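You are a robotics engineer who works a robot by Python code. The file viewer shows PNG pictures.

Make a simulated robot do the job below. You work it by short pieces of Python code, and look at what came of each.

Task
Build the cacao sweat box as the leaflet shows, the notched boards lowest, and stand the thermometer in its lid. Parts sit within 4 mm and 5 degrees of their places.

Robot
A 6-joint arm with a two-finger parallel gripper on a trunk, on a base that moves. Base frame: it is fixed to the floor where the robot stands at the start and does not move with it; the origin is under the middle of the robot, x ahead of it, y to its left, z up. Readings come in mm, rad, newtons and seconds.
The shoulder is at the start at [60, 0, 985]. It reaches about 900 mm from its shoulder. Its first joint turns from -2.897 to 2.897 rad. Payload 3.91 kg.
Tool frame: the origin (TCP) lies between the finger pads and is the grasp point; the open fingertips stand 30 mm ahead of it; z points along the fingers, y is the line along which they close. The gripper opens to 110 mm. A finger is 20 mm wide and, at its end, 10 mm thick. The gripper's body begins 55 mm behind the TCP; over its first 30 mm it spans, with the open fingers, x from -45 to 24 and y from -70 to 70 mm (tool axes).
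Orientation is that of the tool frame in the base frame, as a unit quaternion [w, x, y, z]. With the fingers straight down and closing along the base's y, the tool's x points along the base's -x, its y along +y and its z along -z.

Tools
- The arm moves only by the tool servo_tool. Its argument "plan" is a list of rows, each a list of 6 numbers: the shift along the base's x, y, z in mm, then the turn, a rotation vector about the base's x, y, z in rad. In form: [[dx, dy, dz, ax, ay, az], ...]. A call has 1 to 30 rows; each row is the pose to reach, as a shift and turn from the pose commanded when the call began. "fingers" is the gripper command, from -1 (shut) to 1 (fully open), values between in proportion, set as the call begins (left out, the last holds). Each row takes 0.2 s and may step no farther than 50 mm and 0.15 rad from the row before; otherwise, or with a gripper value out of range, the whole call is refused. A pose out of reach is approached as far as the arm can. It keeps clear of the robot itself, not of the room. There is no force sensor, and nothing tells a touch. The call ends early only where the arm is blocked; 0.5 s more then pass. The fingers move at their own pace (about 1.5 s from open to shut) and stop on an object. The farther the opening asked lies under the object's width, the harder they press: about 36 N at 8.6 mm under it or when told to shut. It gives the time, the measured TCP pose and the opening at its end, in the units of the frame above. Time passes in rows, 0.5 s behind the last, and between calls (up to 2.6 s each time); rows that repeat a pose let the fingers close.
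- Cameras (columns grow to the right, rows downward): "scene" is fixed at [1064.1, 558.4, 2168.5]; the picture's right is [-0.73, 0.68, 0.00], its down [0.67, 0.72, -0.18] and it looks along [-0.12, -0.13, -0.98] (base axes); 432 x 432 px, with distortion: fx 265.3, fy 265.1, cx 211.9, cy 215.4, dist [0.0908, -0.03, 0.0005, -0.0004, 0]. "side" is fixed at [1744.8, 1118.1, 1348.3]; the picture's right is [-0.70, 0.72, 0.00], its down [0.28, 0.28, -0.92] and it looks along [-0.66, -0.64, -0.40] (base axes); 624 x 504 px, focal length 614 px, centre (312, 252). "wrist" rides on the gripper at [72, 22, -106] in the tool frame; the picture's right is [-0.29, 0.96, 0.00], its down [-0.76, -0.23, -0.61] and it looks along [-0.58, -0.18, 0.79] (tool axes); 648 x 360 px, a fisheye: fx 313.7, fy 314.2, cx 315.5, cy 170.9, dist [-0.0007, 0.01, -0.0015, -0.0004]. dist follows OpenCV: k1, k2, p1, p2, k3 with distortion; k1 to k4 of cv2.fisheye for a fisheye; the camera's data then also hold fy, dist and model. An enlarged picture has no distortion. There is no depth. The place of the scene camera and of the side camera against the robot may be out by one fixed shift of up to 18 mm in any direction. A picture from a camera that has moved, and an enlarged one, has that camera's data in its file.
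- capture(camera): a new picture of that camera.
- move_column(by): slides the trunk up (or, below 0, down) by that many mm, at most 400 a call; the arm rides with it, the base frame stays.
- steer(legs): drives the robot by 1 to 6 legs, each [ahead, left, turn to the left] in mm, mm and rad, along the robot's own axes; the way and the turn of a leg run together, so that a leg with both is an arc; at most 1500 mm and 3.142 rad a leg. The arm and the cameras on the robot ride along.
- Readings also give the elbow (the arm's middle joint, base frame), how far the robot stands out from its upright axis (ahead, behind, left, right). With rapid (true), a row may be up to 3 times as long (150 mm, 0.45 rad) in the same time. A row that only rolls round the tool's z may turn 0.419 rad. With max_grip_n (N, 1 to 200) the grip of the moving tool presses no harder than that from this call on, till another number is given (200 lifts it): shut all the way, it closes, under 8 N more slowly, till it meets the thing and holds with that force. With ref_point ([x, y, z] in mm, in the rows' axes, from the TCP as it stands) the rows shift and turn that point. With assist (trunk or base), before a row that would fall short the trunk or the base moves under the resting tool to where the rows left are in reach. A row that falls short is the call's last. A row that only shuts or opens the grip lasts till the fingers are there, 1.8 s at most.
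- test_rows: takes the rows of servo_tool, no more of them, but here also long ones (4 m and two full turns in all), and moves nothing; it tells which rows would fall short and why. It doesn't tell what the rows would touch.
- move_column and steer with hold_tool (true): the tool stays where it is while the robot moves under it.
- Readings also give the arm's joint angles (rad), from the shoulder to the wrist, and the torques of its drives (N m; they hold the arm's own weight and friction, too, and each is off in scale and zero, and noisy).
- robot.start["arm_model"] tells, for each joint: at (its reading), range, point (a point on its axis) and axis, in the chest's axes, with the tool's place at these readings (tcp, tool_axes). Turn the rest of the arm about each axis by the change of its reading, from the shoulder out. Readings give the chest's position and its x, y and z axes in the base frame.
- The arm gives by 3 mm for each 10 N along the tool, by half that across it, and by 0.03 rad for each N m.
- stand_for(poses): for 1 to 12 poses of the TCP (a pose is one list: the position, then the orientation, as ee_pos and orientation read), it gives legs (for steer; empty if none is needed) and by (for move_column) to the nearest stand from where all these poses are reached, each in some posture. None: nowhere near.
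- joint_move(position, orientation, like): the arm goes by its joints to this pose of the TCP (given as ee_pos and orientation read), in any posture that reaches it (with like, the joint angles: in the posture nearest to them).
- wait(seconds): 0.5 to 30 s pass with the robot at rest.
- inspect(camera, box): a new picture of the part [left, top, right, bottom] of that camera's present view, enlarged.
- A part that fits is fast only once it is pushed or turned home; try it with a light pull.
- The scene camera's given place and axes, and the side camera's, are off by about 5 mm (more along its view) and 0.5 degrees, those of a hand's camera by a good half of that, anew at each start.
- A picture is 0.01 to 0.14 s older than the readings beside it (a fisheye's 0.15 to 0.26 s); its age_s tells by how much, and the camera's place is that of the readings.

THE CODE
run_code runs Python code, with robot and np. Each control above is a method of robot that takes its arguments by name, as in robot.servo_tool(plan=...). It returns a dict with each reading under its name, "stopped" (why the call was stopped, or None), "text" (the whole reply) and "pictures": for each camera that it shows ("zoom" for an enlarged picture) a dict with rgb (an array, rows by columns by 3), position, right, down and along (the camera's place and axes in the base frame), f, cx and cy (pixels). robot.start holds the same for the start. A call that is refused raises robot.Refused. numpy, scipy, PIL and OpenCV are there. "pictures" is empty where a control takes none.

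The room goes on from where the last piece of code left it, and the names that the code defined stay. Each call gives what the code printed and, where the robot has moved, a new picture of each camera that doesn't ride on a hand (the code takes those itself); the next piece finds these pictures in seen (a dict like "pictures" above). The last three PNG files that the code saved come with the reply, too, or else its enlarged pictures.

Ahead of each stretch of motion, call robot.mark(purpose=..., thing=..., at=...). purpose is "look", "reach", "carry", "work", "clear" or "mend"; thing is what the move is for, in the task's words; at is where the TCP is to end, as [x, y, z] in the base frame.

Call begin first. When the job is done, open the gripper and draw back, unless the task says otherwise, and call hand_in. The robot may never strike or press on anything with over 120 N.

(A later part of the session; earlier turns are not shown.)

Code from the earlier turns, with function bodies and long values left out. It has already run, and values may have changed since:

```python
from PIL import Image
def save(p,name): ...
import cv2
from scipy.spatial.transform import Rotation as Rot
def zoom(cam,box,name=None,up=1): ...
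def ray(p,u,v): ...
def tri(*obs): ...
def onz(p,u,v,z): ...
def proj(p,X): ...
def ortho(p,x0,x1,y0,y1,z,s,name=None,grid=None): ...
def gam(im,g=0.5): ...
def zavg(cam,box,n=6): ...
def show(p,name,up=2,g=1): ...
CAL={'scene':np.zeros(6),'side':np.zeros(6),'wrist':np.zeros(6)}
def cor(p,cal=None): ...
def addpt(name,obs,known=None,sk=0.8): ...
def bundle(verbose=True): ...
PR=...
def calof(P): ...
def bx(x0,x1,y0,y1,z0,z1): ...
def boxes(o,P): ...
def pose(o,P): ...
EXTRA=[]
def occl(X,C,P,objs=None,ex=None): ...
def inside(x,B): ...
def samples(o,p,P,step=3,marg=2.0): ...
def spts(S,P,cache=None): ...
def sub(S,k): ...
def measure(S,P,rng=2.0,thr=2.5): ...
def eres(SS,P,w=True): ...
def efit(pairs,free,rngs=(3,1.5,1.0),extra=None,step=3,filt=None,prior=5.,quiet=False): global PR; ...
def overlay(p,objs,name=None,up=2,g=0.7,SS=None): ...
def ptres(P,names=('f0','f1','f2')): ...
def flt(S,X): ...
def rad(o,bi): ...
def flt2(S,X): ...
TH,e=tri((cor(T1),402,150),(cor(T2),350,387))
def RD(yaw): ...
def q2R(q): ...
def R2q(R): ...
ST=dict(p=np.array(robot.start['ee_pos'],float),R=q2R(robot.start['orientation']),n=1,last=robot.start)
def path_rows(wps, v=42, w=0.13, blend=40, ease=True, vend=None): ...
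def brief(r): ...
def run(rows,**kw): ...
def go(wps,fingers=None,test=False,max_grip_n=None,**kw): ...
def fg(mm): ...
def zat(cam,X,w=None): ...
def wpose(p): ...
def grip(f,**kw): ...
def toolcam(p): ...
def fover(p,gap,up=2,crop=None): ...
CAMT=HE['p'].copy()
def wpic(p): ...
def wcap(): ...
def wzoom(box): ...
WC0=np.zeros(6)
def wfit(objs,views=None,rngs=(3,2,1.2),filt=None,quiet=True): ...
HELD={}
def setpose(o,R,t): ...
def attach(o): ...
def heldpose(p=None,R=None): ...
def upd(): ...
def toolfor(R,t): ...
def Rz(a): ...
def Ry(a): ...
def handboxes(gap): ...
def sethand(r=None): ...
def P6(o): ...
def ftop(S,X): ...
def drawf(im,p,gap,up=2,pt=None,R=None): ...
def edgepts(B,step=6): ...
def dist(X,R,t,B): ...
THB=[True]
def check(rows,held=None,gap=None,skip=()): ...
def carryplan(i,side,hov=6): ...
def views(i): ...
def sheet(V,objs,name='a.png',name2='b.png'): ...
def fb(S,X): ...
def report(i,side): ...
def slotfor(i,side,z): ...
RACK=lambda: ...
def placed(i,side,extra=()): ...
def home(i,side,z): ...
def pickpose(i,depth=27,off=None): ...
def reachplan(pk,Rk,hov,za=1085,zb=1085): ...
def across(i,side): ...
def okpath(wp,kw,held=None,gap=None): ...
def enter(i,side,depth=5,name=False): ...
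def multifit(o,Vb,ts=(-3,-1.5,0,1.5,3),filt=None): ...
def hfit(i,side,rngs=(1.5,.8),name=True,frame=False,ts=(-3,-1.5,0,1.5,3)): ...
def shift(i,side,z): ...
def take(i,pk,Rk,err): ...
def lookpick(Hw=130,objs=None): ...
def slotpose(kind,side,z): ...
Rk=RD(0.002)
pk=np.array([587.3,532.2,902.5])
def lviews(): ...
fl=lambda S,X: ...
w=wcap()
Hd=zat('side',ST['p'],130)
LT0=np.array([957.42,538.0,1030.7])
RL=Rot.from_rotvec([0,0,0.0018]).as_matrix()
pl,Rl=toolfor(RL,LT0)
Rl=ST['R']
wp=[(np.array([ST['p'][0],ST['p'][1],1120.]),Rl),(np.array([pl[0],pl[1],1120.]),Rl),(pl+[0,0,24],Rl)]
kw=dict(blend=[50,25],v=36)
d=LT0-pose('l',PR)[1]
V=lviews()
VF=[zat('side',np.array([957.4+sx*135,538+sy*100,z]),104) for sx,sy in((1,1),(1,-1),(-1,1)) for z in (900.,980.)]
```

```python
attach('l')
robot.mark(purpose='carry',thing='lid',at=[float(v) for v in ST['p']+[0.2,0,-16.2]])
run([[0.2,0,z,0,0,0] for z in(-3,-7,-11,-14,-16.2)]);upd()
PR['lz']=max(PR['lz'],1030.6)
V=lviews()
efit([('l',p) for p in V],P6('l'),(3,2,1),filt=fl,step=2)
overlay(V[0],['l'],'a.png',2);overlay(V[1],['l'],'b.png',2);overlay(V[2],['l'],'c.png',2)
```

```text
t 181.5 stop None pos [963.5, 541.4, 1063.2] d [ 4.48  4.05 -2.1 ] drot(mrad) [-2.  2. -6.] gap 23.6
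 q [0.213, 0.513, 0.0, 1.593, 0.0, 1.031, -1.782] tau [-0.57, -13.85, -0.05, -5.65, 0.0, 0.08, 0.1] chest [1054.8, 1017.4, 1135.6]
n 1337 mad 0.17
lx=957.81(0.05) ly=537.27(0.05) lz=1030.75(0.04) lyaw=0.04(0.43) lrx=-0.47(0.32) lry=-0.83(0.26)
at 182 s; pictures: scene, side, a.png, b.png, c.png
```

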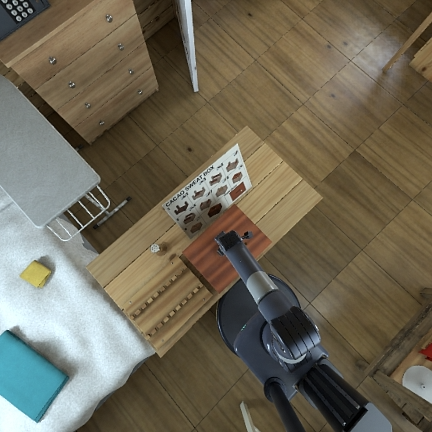

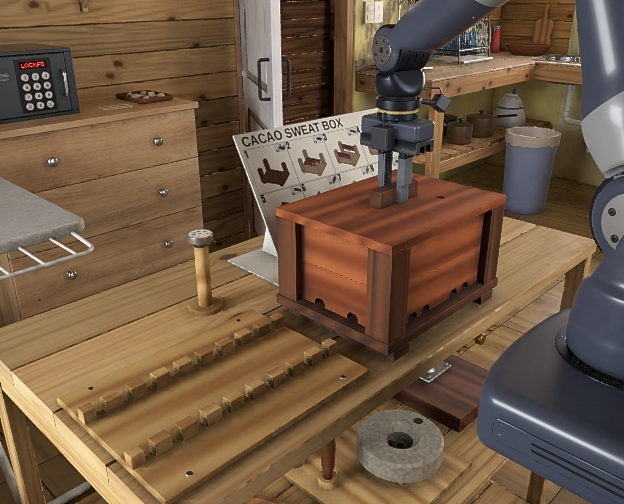

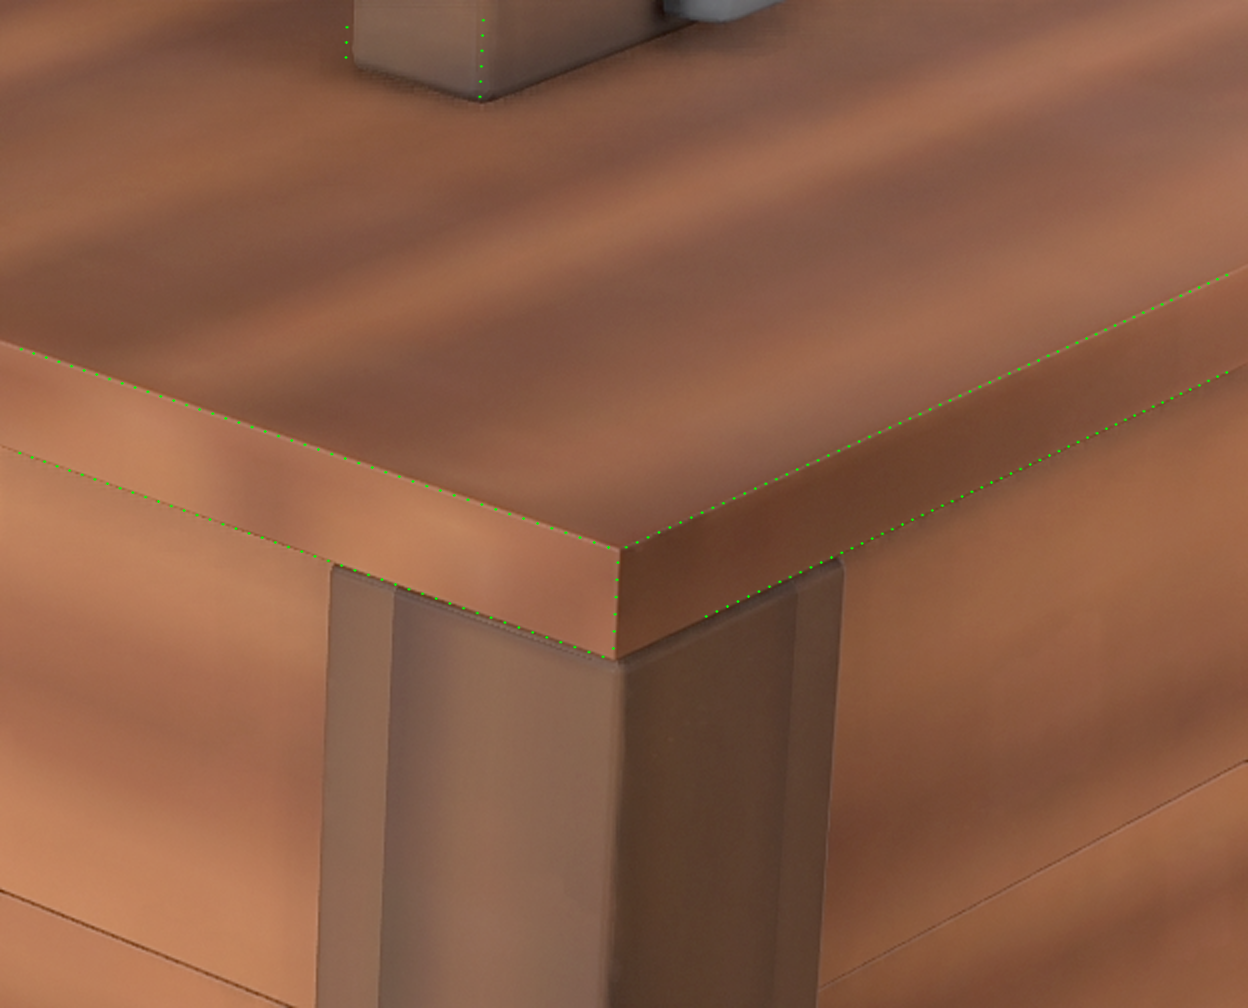

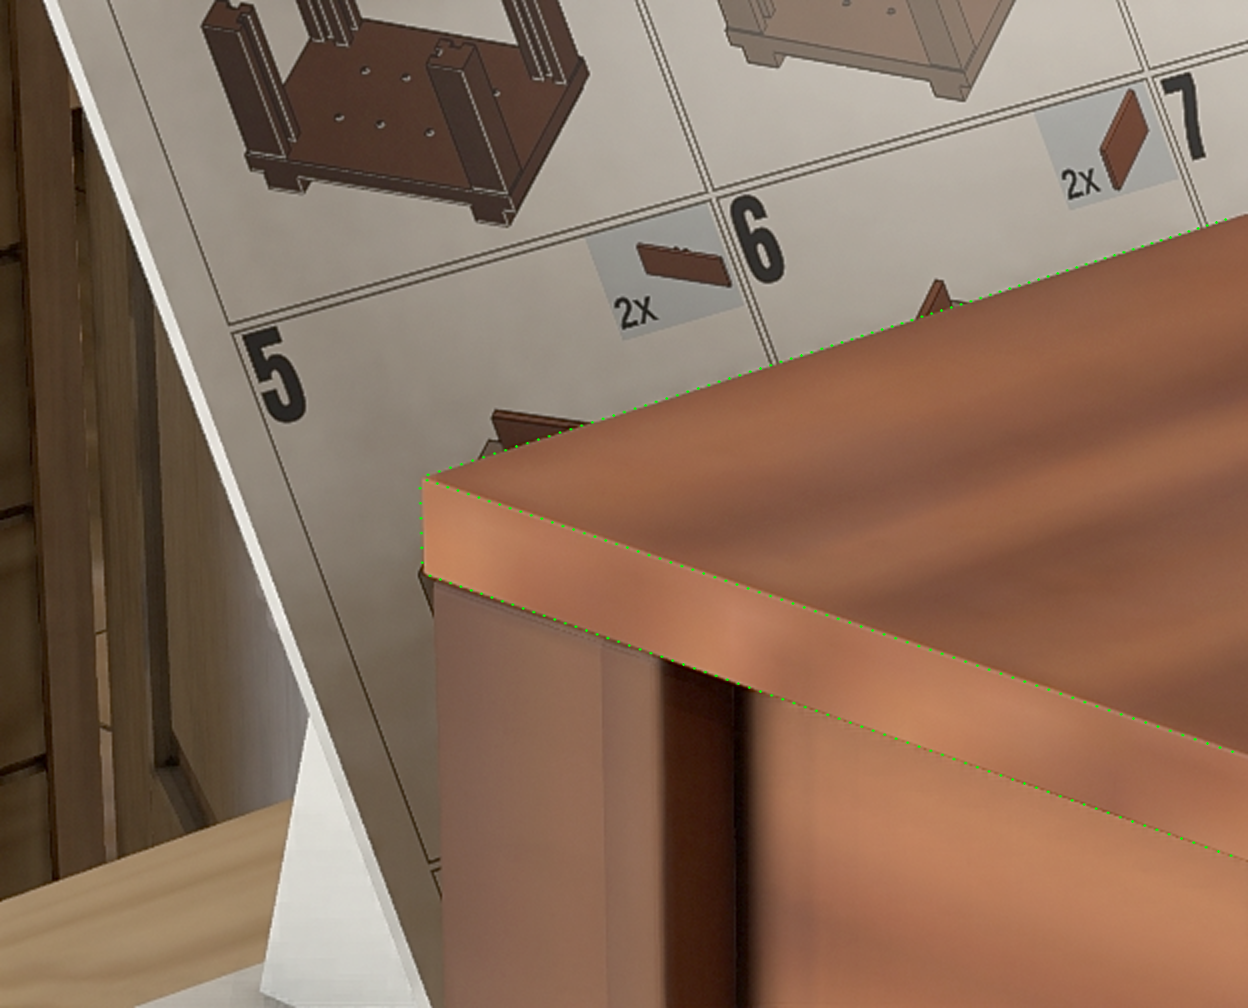

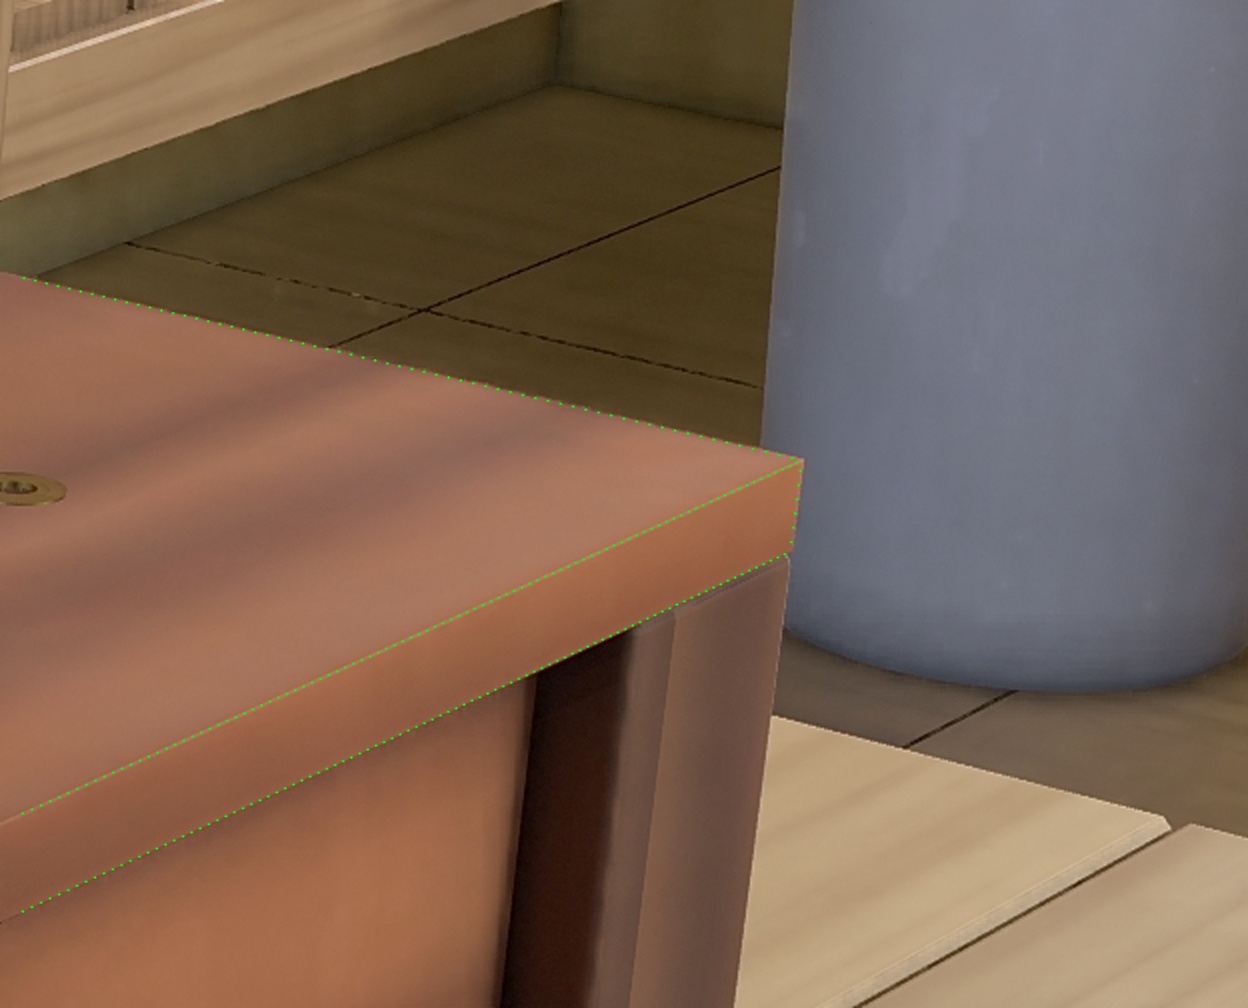

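```python
robot.mark(purpose='clear',thing='lid',at=[float(v) for v in ST['p']+[0,0,50]])
grip(fg(64));HELD.clear();sethand()
V=lviews()
efit([('l',p) for p in V],P6('l'),(2,1),filt=fl,step=2)
T1=zat('side',TH+[0,0,-12],52);T2=zat('scene',TH,30)
def circ(c,r,n=72,ax=None):
    a=np.linspace(0,2*np.pi,n,endpoint=False);return np.array(c)+r*np.stack([np.cos(a),np.sin(a),0*a],1)
def dots(p,Xs,name,up=2,g=0.8,col=(0,255,0)):
    im=np.clip(255*(np.asarray(p['rgb'],float)/255.)**g,0,255).astype(np.uint8)
    im=cv2.resize(im,None,fx=up,fy=up,interpolation=cv2.INTER_CUBIC);q=cor(p,calof(PR))
    for X in Xs:
        for u,v in np.atleast_2d(proj(q,np.atleast_2d(X)))*up: cv2.circle(im,(int((u-.5)*8),int((v-.5)*8)),10,col,-1,cv2.LINE_AA,3)
    if name: Image.fromarray(im).save(name)
    return im
dots(T1,[circ(TH,20.5),TH,circ(TH-[0,0,12],20.5),circ(TH-[0,0,22],12)],'a.png')
dots(T2,[circ(TH,20.5),TH],'b.png')
L9=zat('scene',np.array([1060,390,900.]),36);Image.fromarray(overlay(L9,[],None,2)).save('c.png')
```

```text
t 182.5 stop None pos [962.4, 540.3, 1062.1] d [ 3.38  2.95 -3.2 ] drot(mrad) [-2.  2. -6.] gap 63.7
 q [0.213, 0.515, 0.0, 1.597, -0.002, 1.028, -1.782] tau [0.09, -13.64, -0.1, -4.81, -0.05, 0.04, 0.06] chest [1054.8, 1017.6, 1135.5]
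n 1352 mad 0.15
lx=957.84(0.05) ly=537.47(0.05) lz=1030.80(0.04) lyaw=0.24(0.40) lrx=-0.49(0.31) lry=-0.92(0.24)
at 183 s; pictures: scene, side, a.png, b.png, c.png
```

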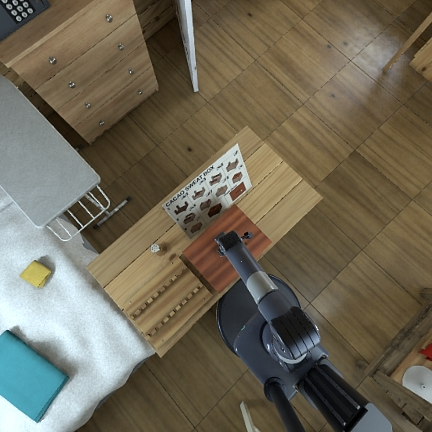

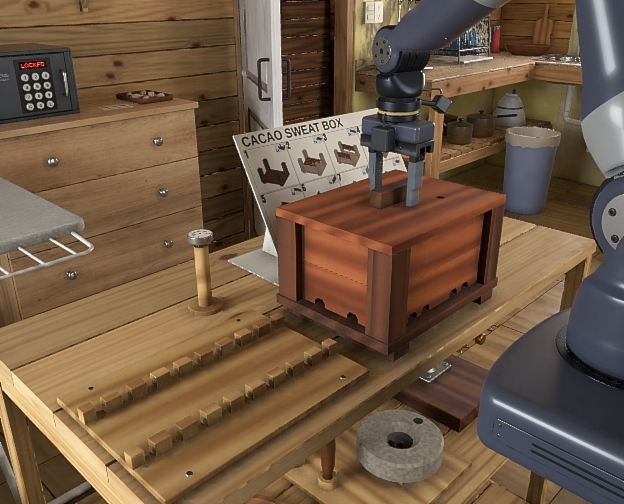

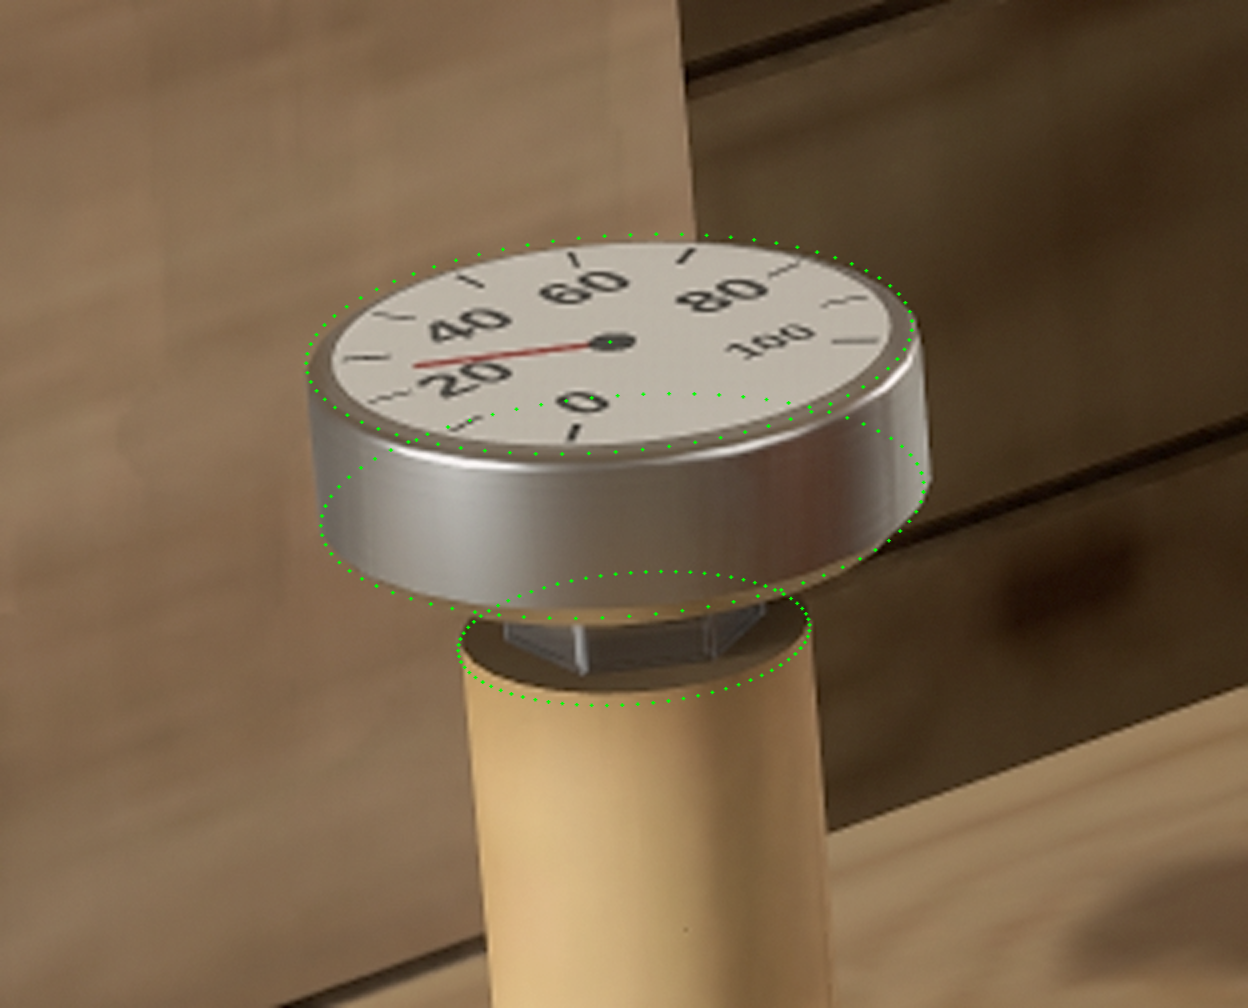

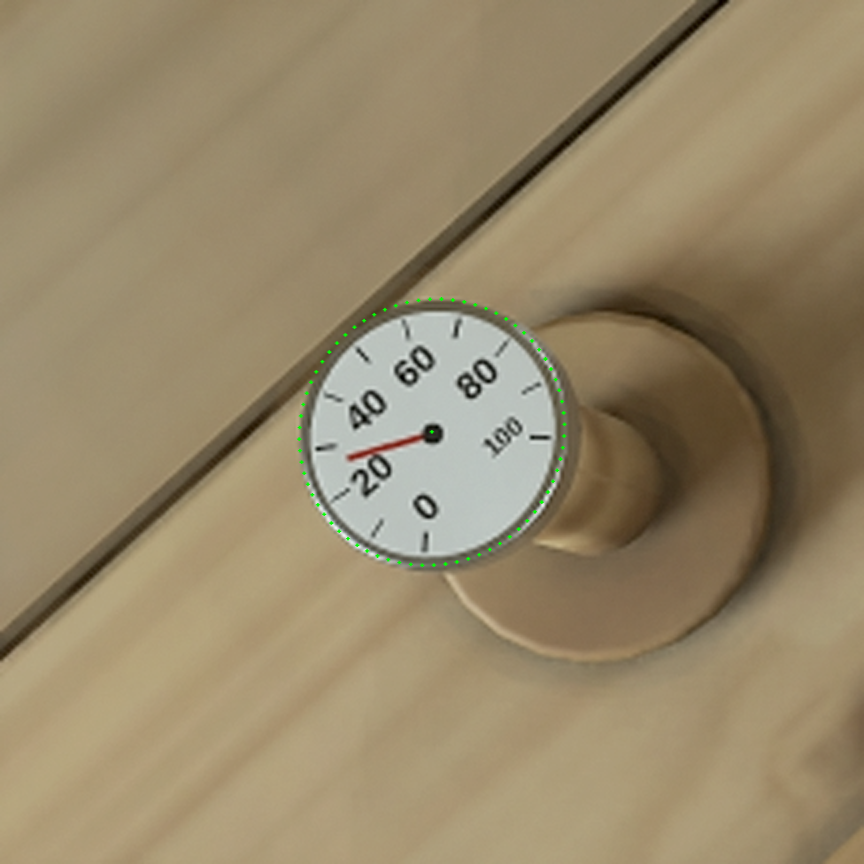

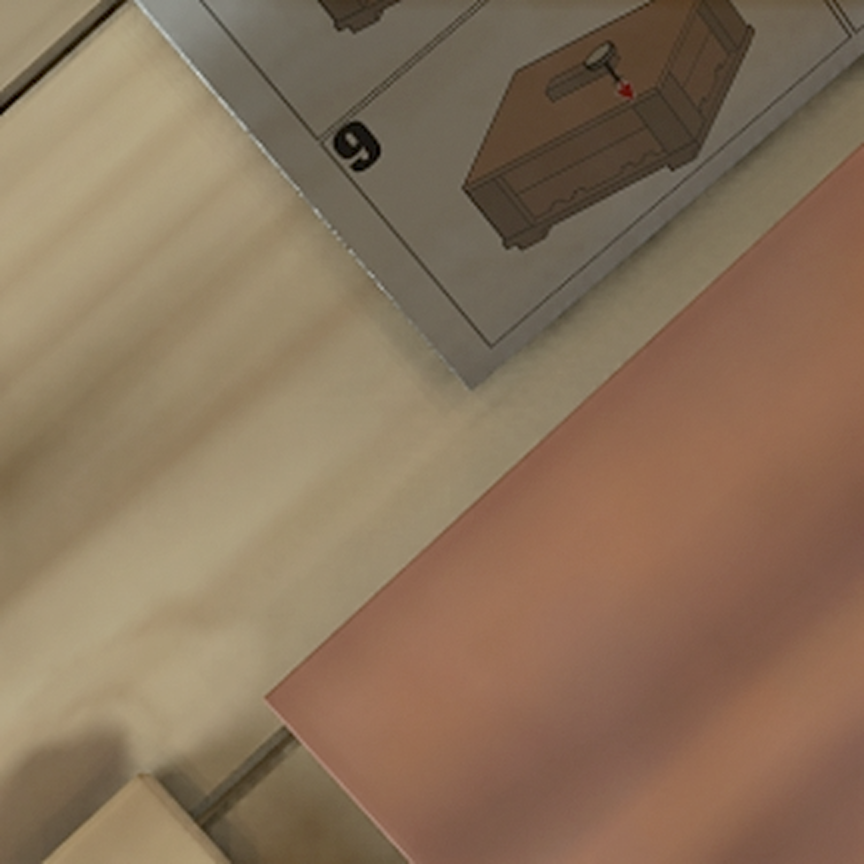

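```python
TH=np.array([1191.15,319.6,980.5])
print(EXTRA[0])
for yaw in (-0.35,-0.52,-0.78):
    Rk=RD(yaw);pk=TH+[0,0,15]
    wp=[(np.array([ST['p'][0],ST['p'][1],1125.]),ST['R']),(np.array([pk[0],pk[1],1125.]),Rk),(pk,Rk)];kw=dict(blend=[35,70])
    THB[0]=False
    okpath(wp,kw,None,64)
```

```text
(array([[ 1.  ,  0.02,  0.03],
       [-0.04,  0.52,  0.85],
       [ 0.  , -0.85,  0.52]]), array([ 625.38,  248.54, 1105.76]), array([[ -3.  ,  -4.  ,  -3.  , 420.67, 291.57,   3.  ]]))
14 every row is in reach
0:z1080 h9l | 1:z1110 h20l | 2:z1125 h30l | 3:z1125 h38l | 4:z1125 h40l | 5:z1125 h64l | 6:z1125 h64l | 7:z1125 h64l | 8:z1123 h69l | 9:z1105 h85l | 10:z1069 h97l | 11:z1032 h98l | 12:z1008 h81l | 13:z996 h69l
14 every row is in reach
0:z1080 h9l | 1:z1110 h20l | 2:z1125 h30l | 3:z1125 h38l | 4:z1125 h40l | 5:z1125 h64l | 6:z1125 h64l | 7:z1125 h64l | 8:z1123 h71l | 9:z1105 h89l | 10:z1069 h98leaf | 11:z1032 h91leaf | 12:z1008 h79l | 13:z996 h67l
14 every row is in reach
0:z1080 h9l | 1:z1110 h20l | 2:z1125 h30l | 3:z1125 h38l | 4:z1125 h41l | 5:z1125 h64l | 6:z1125 h64l | 7:z1125 h64l | 8:z1123 h74l | 9:z1105 h96l | 10:z1069 h95leaf | 11:z1032 h85leaf | 12:z1008 h80leaf | 13:z996 h70l
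at 183 s; pictures: scene, side
```

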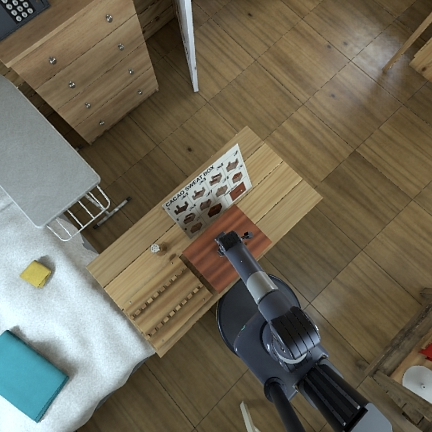

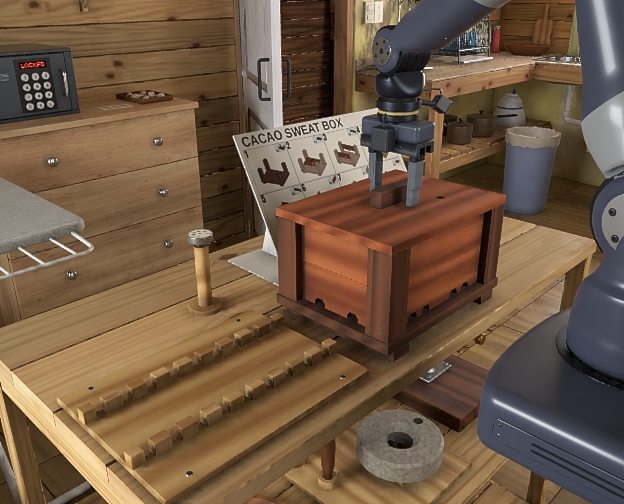

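```python
Rk=RD(-0.6);pk=TH+[0,0,15]
wp=[(np.array([ST['p'][0],ST['p'][1],1120.]),ST['R']),(np.array([pk[0],pk[1],1120.]),Rk),(pk+[0,0,24],Rk)];kw=dict(blend=[35,60])
okpath(wp,kw,None,64)
robot.mark(purpose='reach',thing='thermometer',at=[float(v) for v in pk])
go(wp,**kw);sethand()
print(CAMT,WC0)
for j in range(6): PR[f'wrist{j}']=WC0[j]
CAL.update(calof(PR))
w=wcap();dots(w,[circ(TH,21),TH],'a.png')
Hd=zat('side',ST['p']+[0,0,-20],80);im=dots(Hd,[circ(TH,21),TH],None)
Image.fromarray(drawf(im,Hd,ST['last']['finger_gap'],2,ST['p'],ST['R'].as_matrix())).save('b.png')
```

```text
13 every row is in reach
0:z1081 h10l | 1:z1110 h19l | 2:z1120 h27l | 3:z1120 h33l | 4:z1120 h40l | 5:z1120 h59l | 6:z1120 h59l | 7:z1120 h59l | 8:z1117 h74l | 9:z1094 h97l | 10:z1057 h93leaf | 11:z1032 h88leaf | 12:z1020 h87leaf
t 186.1 stop None pos [1195.1, 322.9, 1016.8] d [ 3.95  3.3  -2.7 ] drot(mrad) [ 1.91 -0.59 -3.03] gap 63.7
 q [-0.22, 1.162, 0.0, 0.569, 0.0, 1.41, -0.749] tau [0.64, -23.5, -0.08, -5.75, -0.02, 0.11, 0.07] chest [1055.3, 1016.7, 1136.0]
[  68.58   20.51 -101.57] [0. 0. 0. 0. 0. 0.]
at 186 s; pictures: scene, side, a.png, b.png
```

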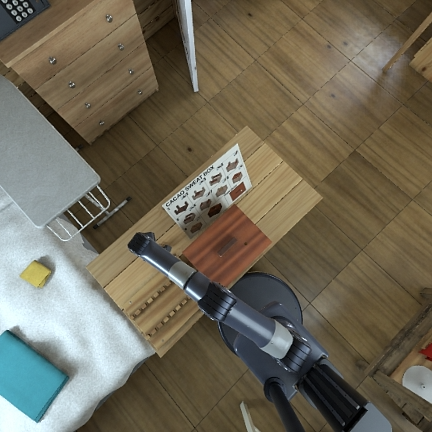

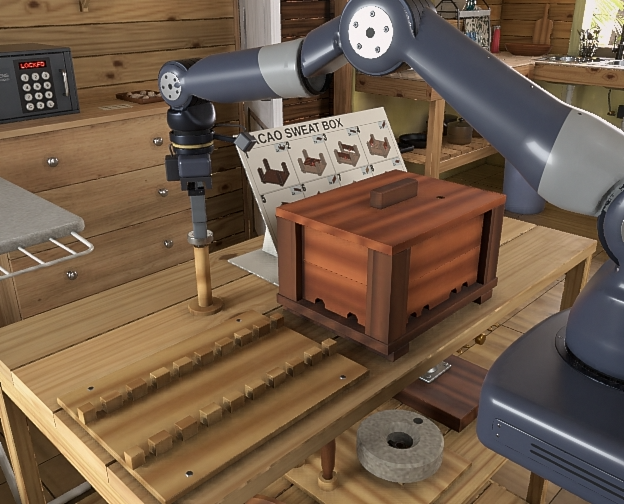

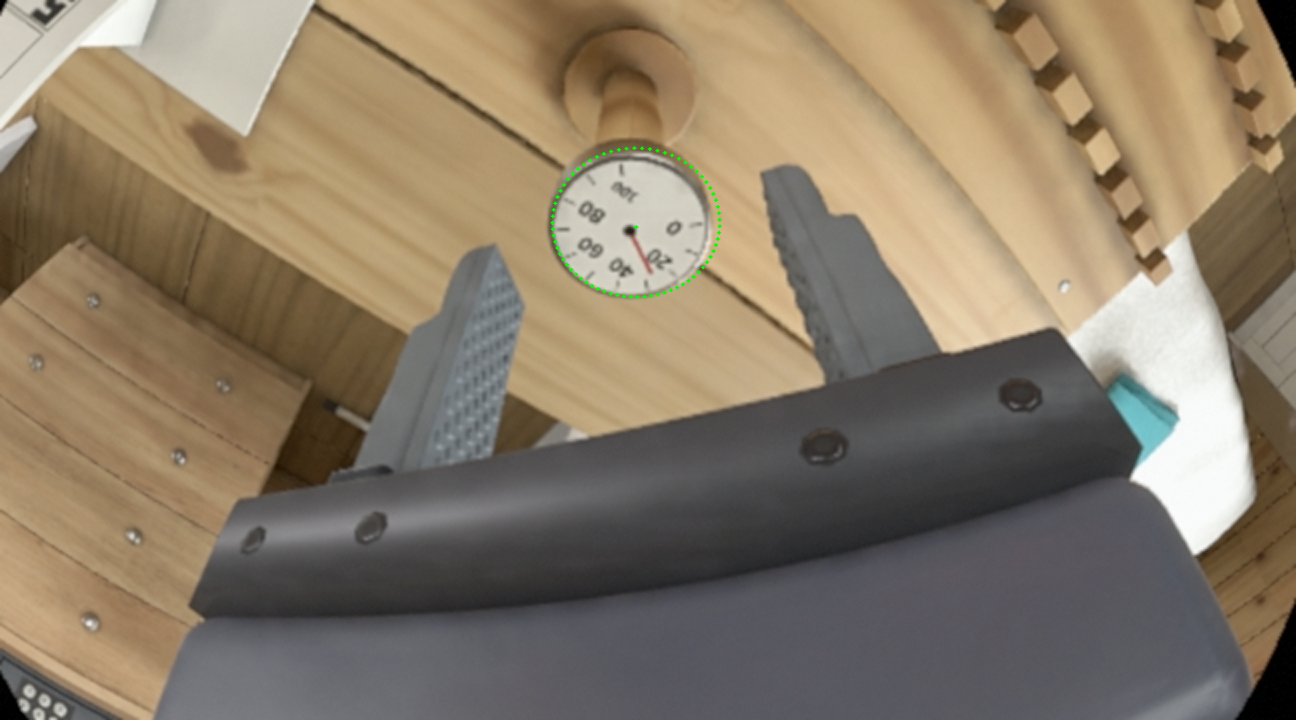

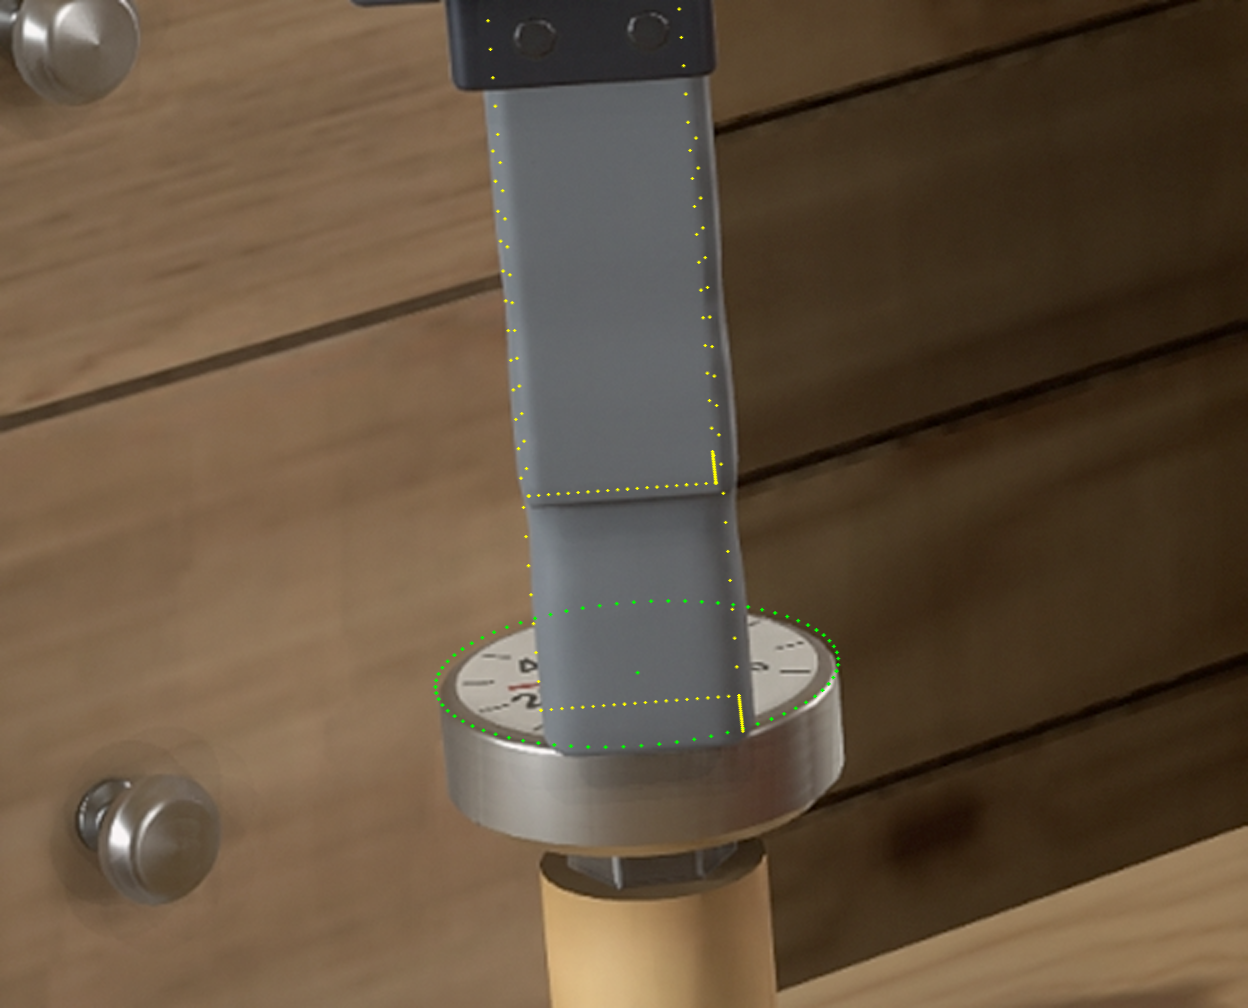

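```python
V=lviews()
efit([('l',p) for p in V],P6('l'),(2,1),filt=fl,step=2)
R,t=pose('l',PR);HO=t+R@[-68.0,44.2,0];print(HO)
H1=zat('side',HO,26);H2=zat('scene',HO,14)
dots(H1,[circ(HO,7,36),circ(HO,3,18),HO],'a.png');dots(H2,[circ(HO,7,36),circ(HO,3,18),HO],'b.png')
```

```text
n 1352 mad 0.17
lx=957.74(0.06) ly=537.41(0.05) lz=1030.77(0.04) lyaw=0.20(0.43) lrx=-0.46(0.29) lry=-0.84(0.23)
[ 889.73  581.6  1030.69]
at 186 s; pictures: a.png, b.png
```

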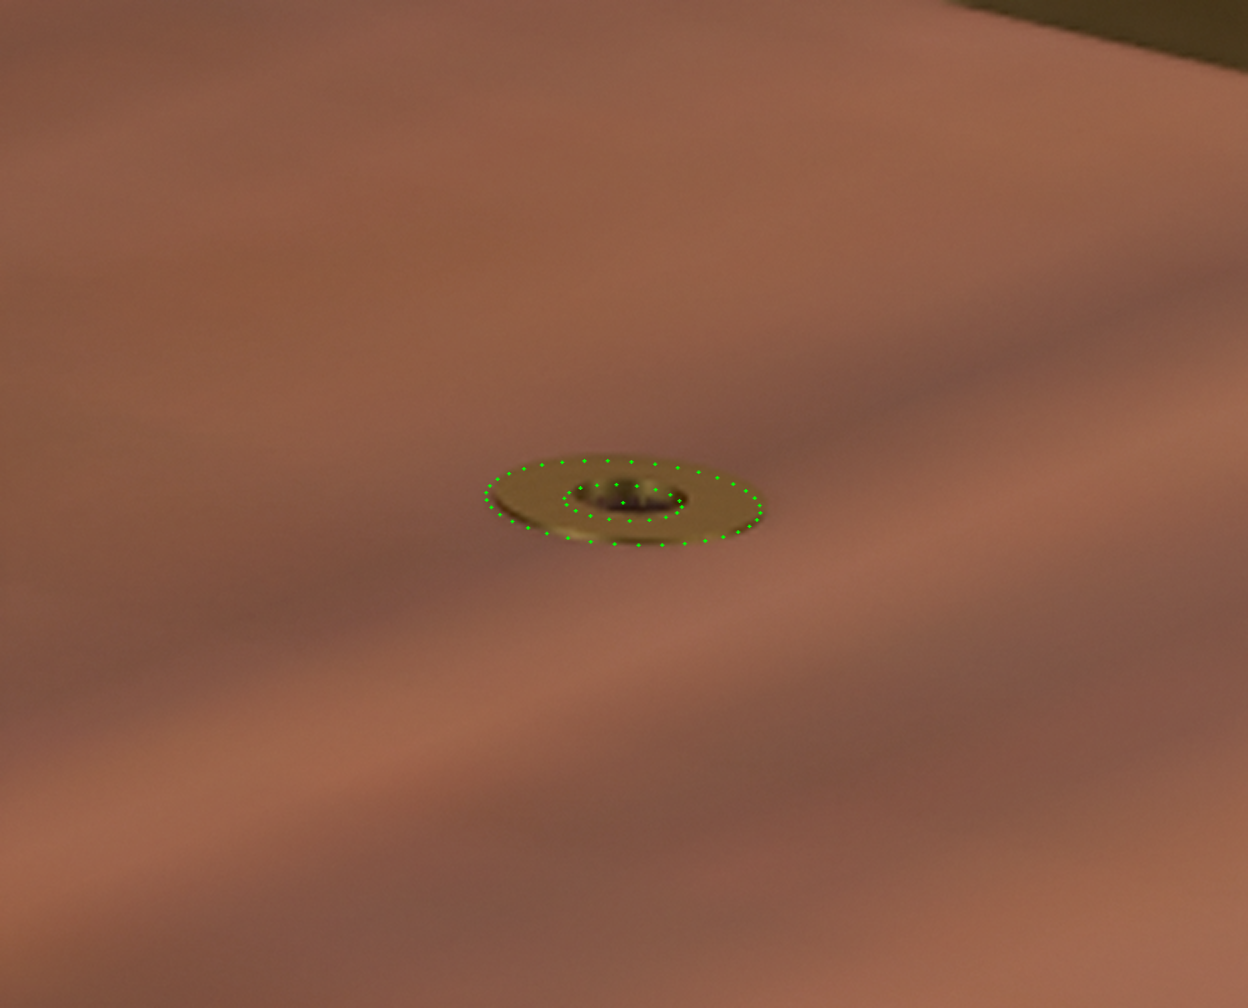

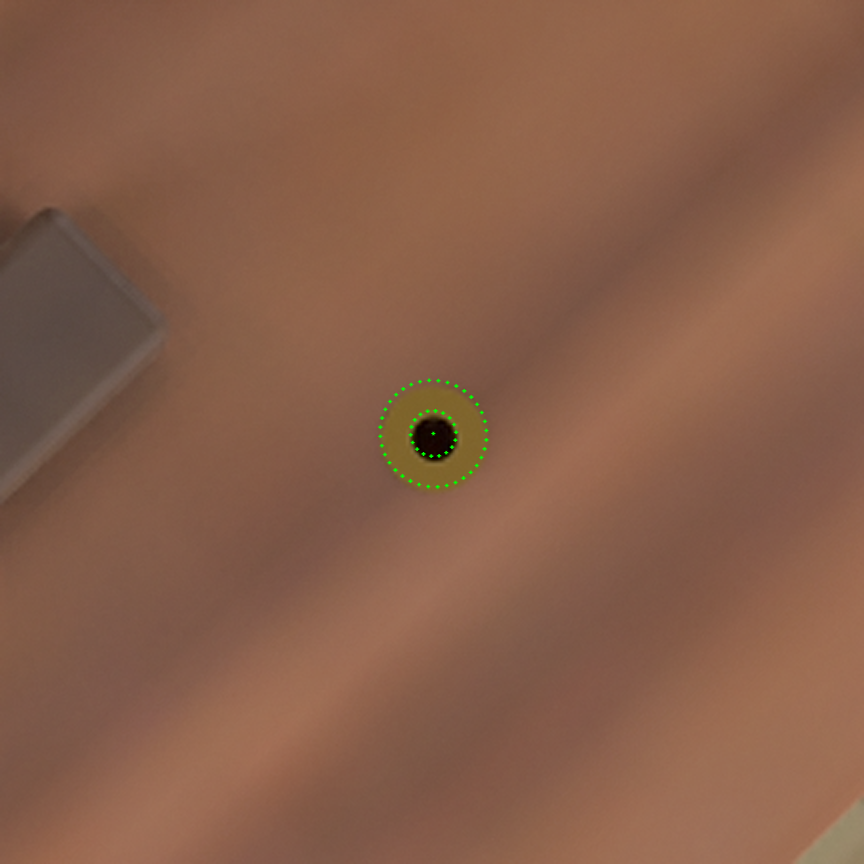

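```python
r_=tri((cor(H1),629.5/2,495.5/2),(cor(H2),435/2,439.5/2));print(r_)
HO=np.array(r_[0] if isinstance(r_,tuple) else r_);print(HO)
pk=ST['p']+ST['R'].apply([-0.4,-1.5,0])+[0,0,-23]
robot.mark(purpose='reach',thing='thermometer',at=[float(v) for v in pk])
go([(pk,ST['R'])],v=15)
wz=wzoom([230,20,410,200]);dots(wz,[circ(TH,21),TH],'a.png')
Hd=zat('side',ST['p']+[0,0,-20],80);im=dots(Hd,[circ(TH,21),TH],None)
Image.fromarray(drawf(im,Hd,ST['last']['finger_gap'],2,ST['p'],ST['R'].as_matrix())).save('b.png')
```

```text
(array([ 890.24,  582.27, 1031.36]), [0.0, 0.0])
[ 890.24  582.27 1031.36]
t 187.0 stop None pos [1193.4, 320.9, 993.3] d [ 2.77  2.76 -3.2 ] drot(mrad) [ 1.91 -0.59 -3.03] gap 63.7
 q [-0.218, 1.196, 0.0, 0.576, 0.0, 1.372, -0.75] tau [-0.26, -23.61, -0.03, -5.55, -0.03, -0.01, 0.14] chest [1055.3, 1016.5, 1136.0]
at 187 s; pictures: scene, side, a.png, b.png
```

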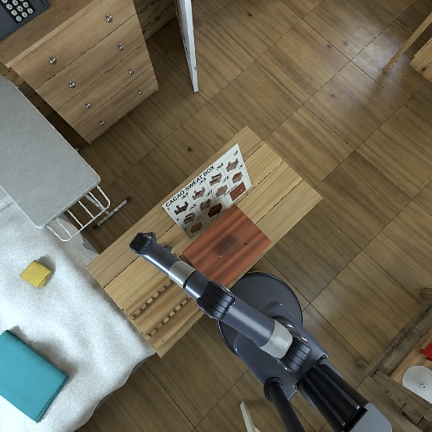

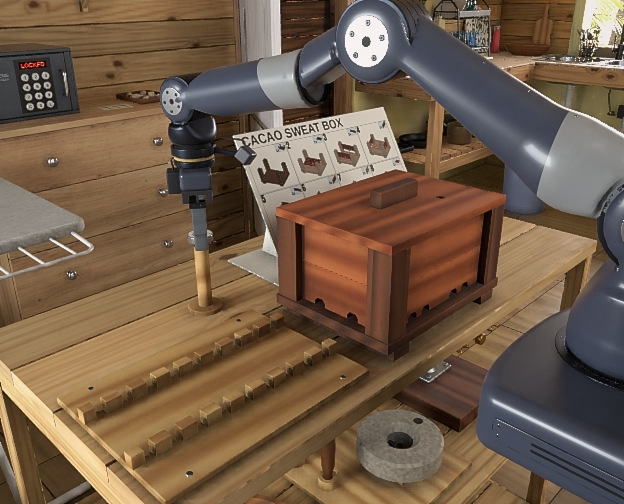

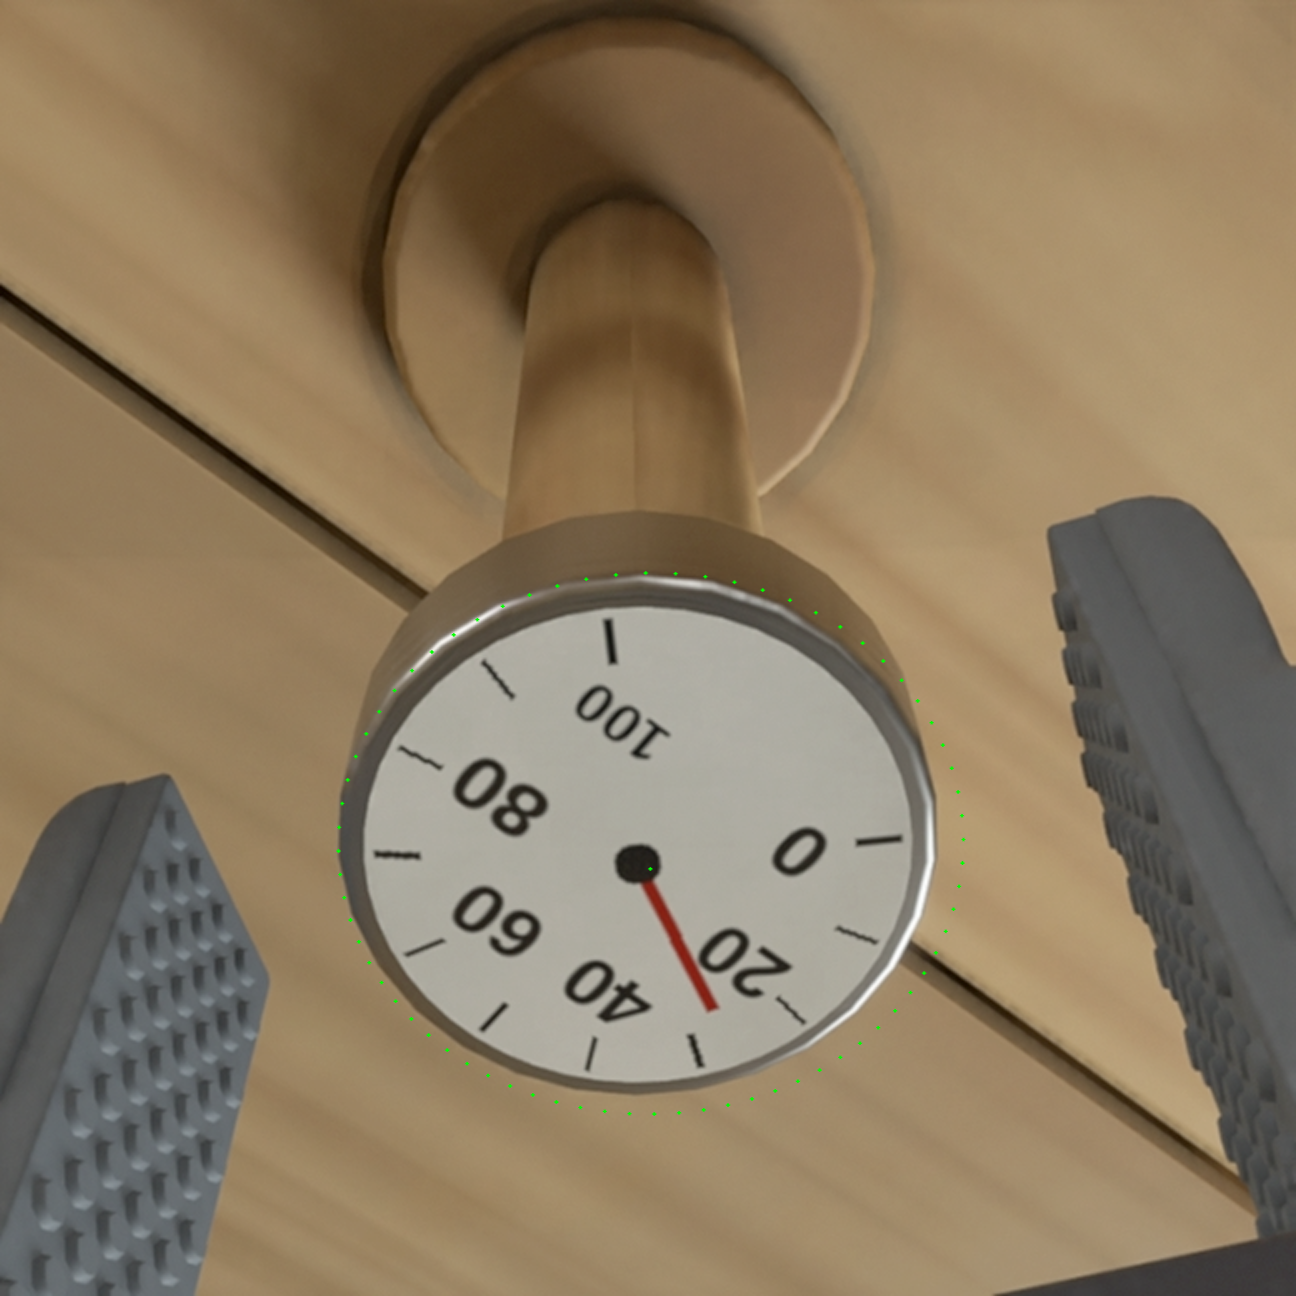

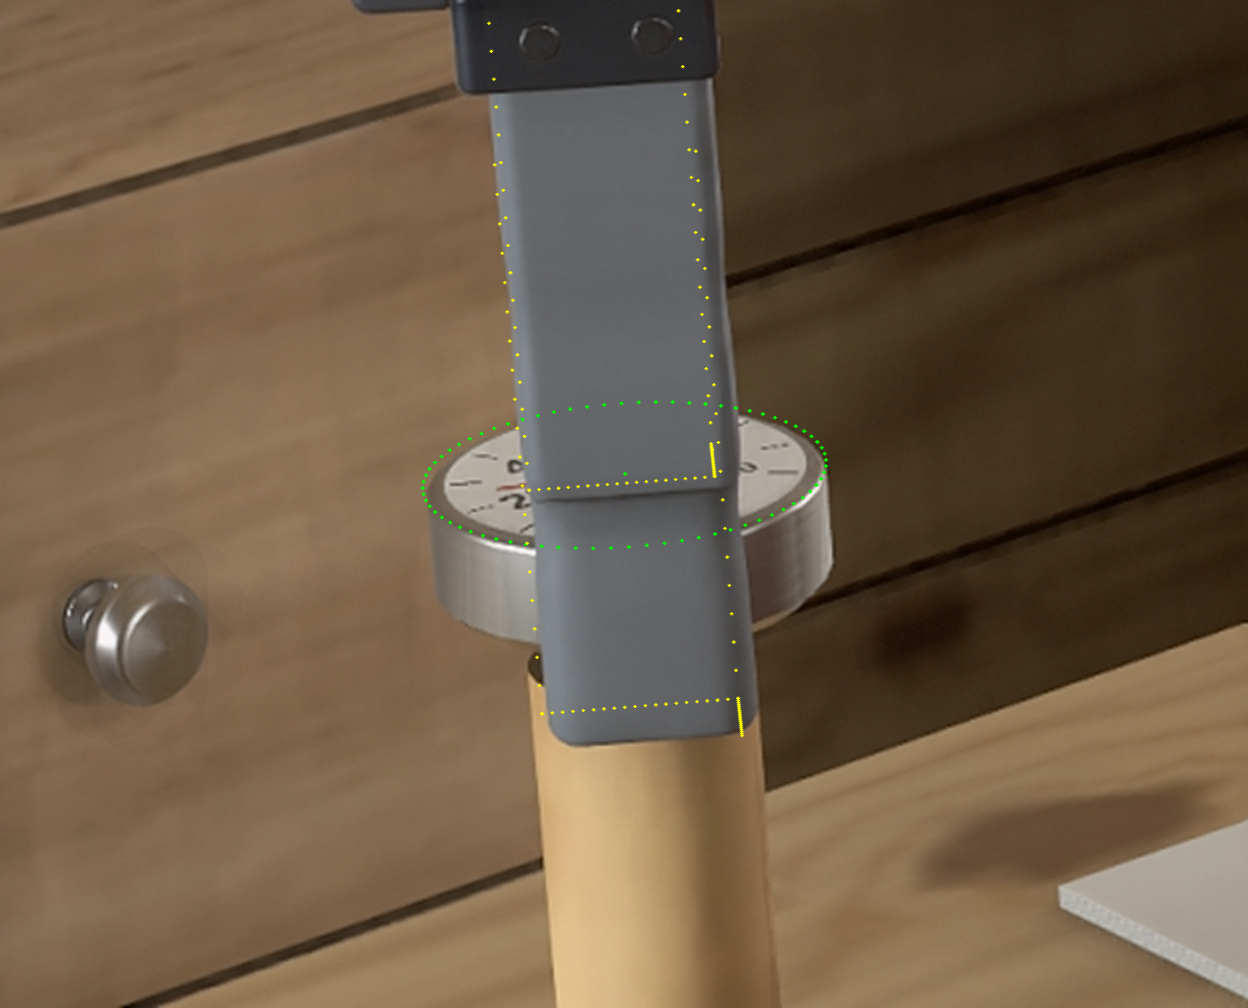

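```python
grip(-1);THB[0]=False
P0=ST['p'].copy()
wzg=wzoom([230,20,410,200]);dots(wzg,[circ(TH,21),TH],'a.png')
print(robot.test_rows(plan=[[0,0,135,0,0,0]])['text'])
assert 38<ST['last']['finger_gap']<44
robot.mark(purpose='carry',thing='thermometer',at=[float(HO[0]),float(HO[1]),1068.])
go([(P0+[0,0,135],ST['R'])],v=24);sethand()
D=TH+[0,0,135]
Hd=zat('side',D+[0,0,-85],140);dots(Hd,[circ(D,21),D+np.outer(np.arange(0,150,10),[0,0,-1])],'b.png')
wz=wzoom([230,20,410,200]);dots(wz,[circ(D,21),D+np.outer(np.arange(0,150,10),[0,0,-1])],'c.png')
```

```text
t 188.3 stop None pos [1193.1, 321.4, 993.4] d [ 2.47  3.26 -3.1 ] drot(mrad) [ 3.09  3.23 -3.03] gap 40.1
 q [-0.218, 1.196, 0.0, 0.574, -0.002, 1.377, -0.75] tau [0.42, -23.59, -0.17, -5.85, -0.06, 0.11, 0.1] chest [1055.4, 1016.6, 1136.0]
every row is in reach
t 190.4 stop None pos [1194.2, 320.7, 1129.1] d [ 3.57  2.56 -2.4 ] drot(mrad) [ 5.59  4.55 -4.93] gap 40.1
 q [-0.218, 1.117, 0.0, 0.323, -0.002, 1.705, -0.75] tau [0.01, -23.56, -0.03, -5.94, -0.02, 0.08, 0.14] chest [1055.3, 1016.6, 1136.0]
at 190 s; pictures: scene, side, a.png, b.png, c.png
```

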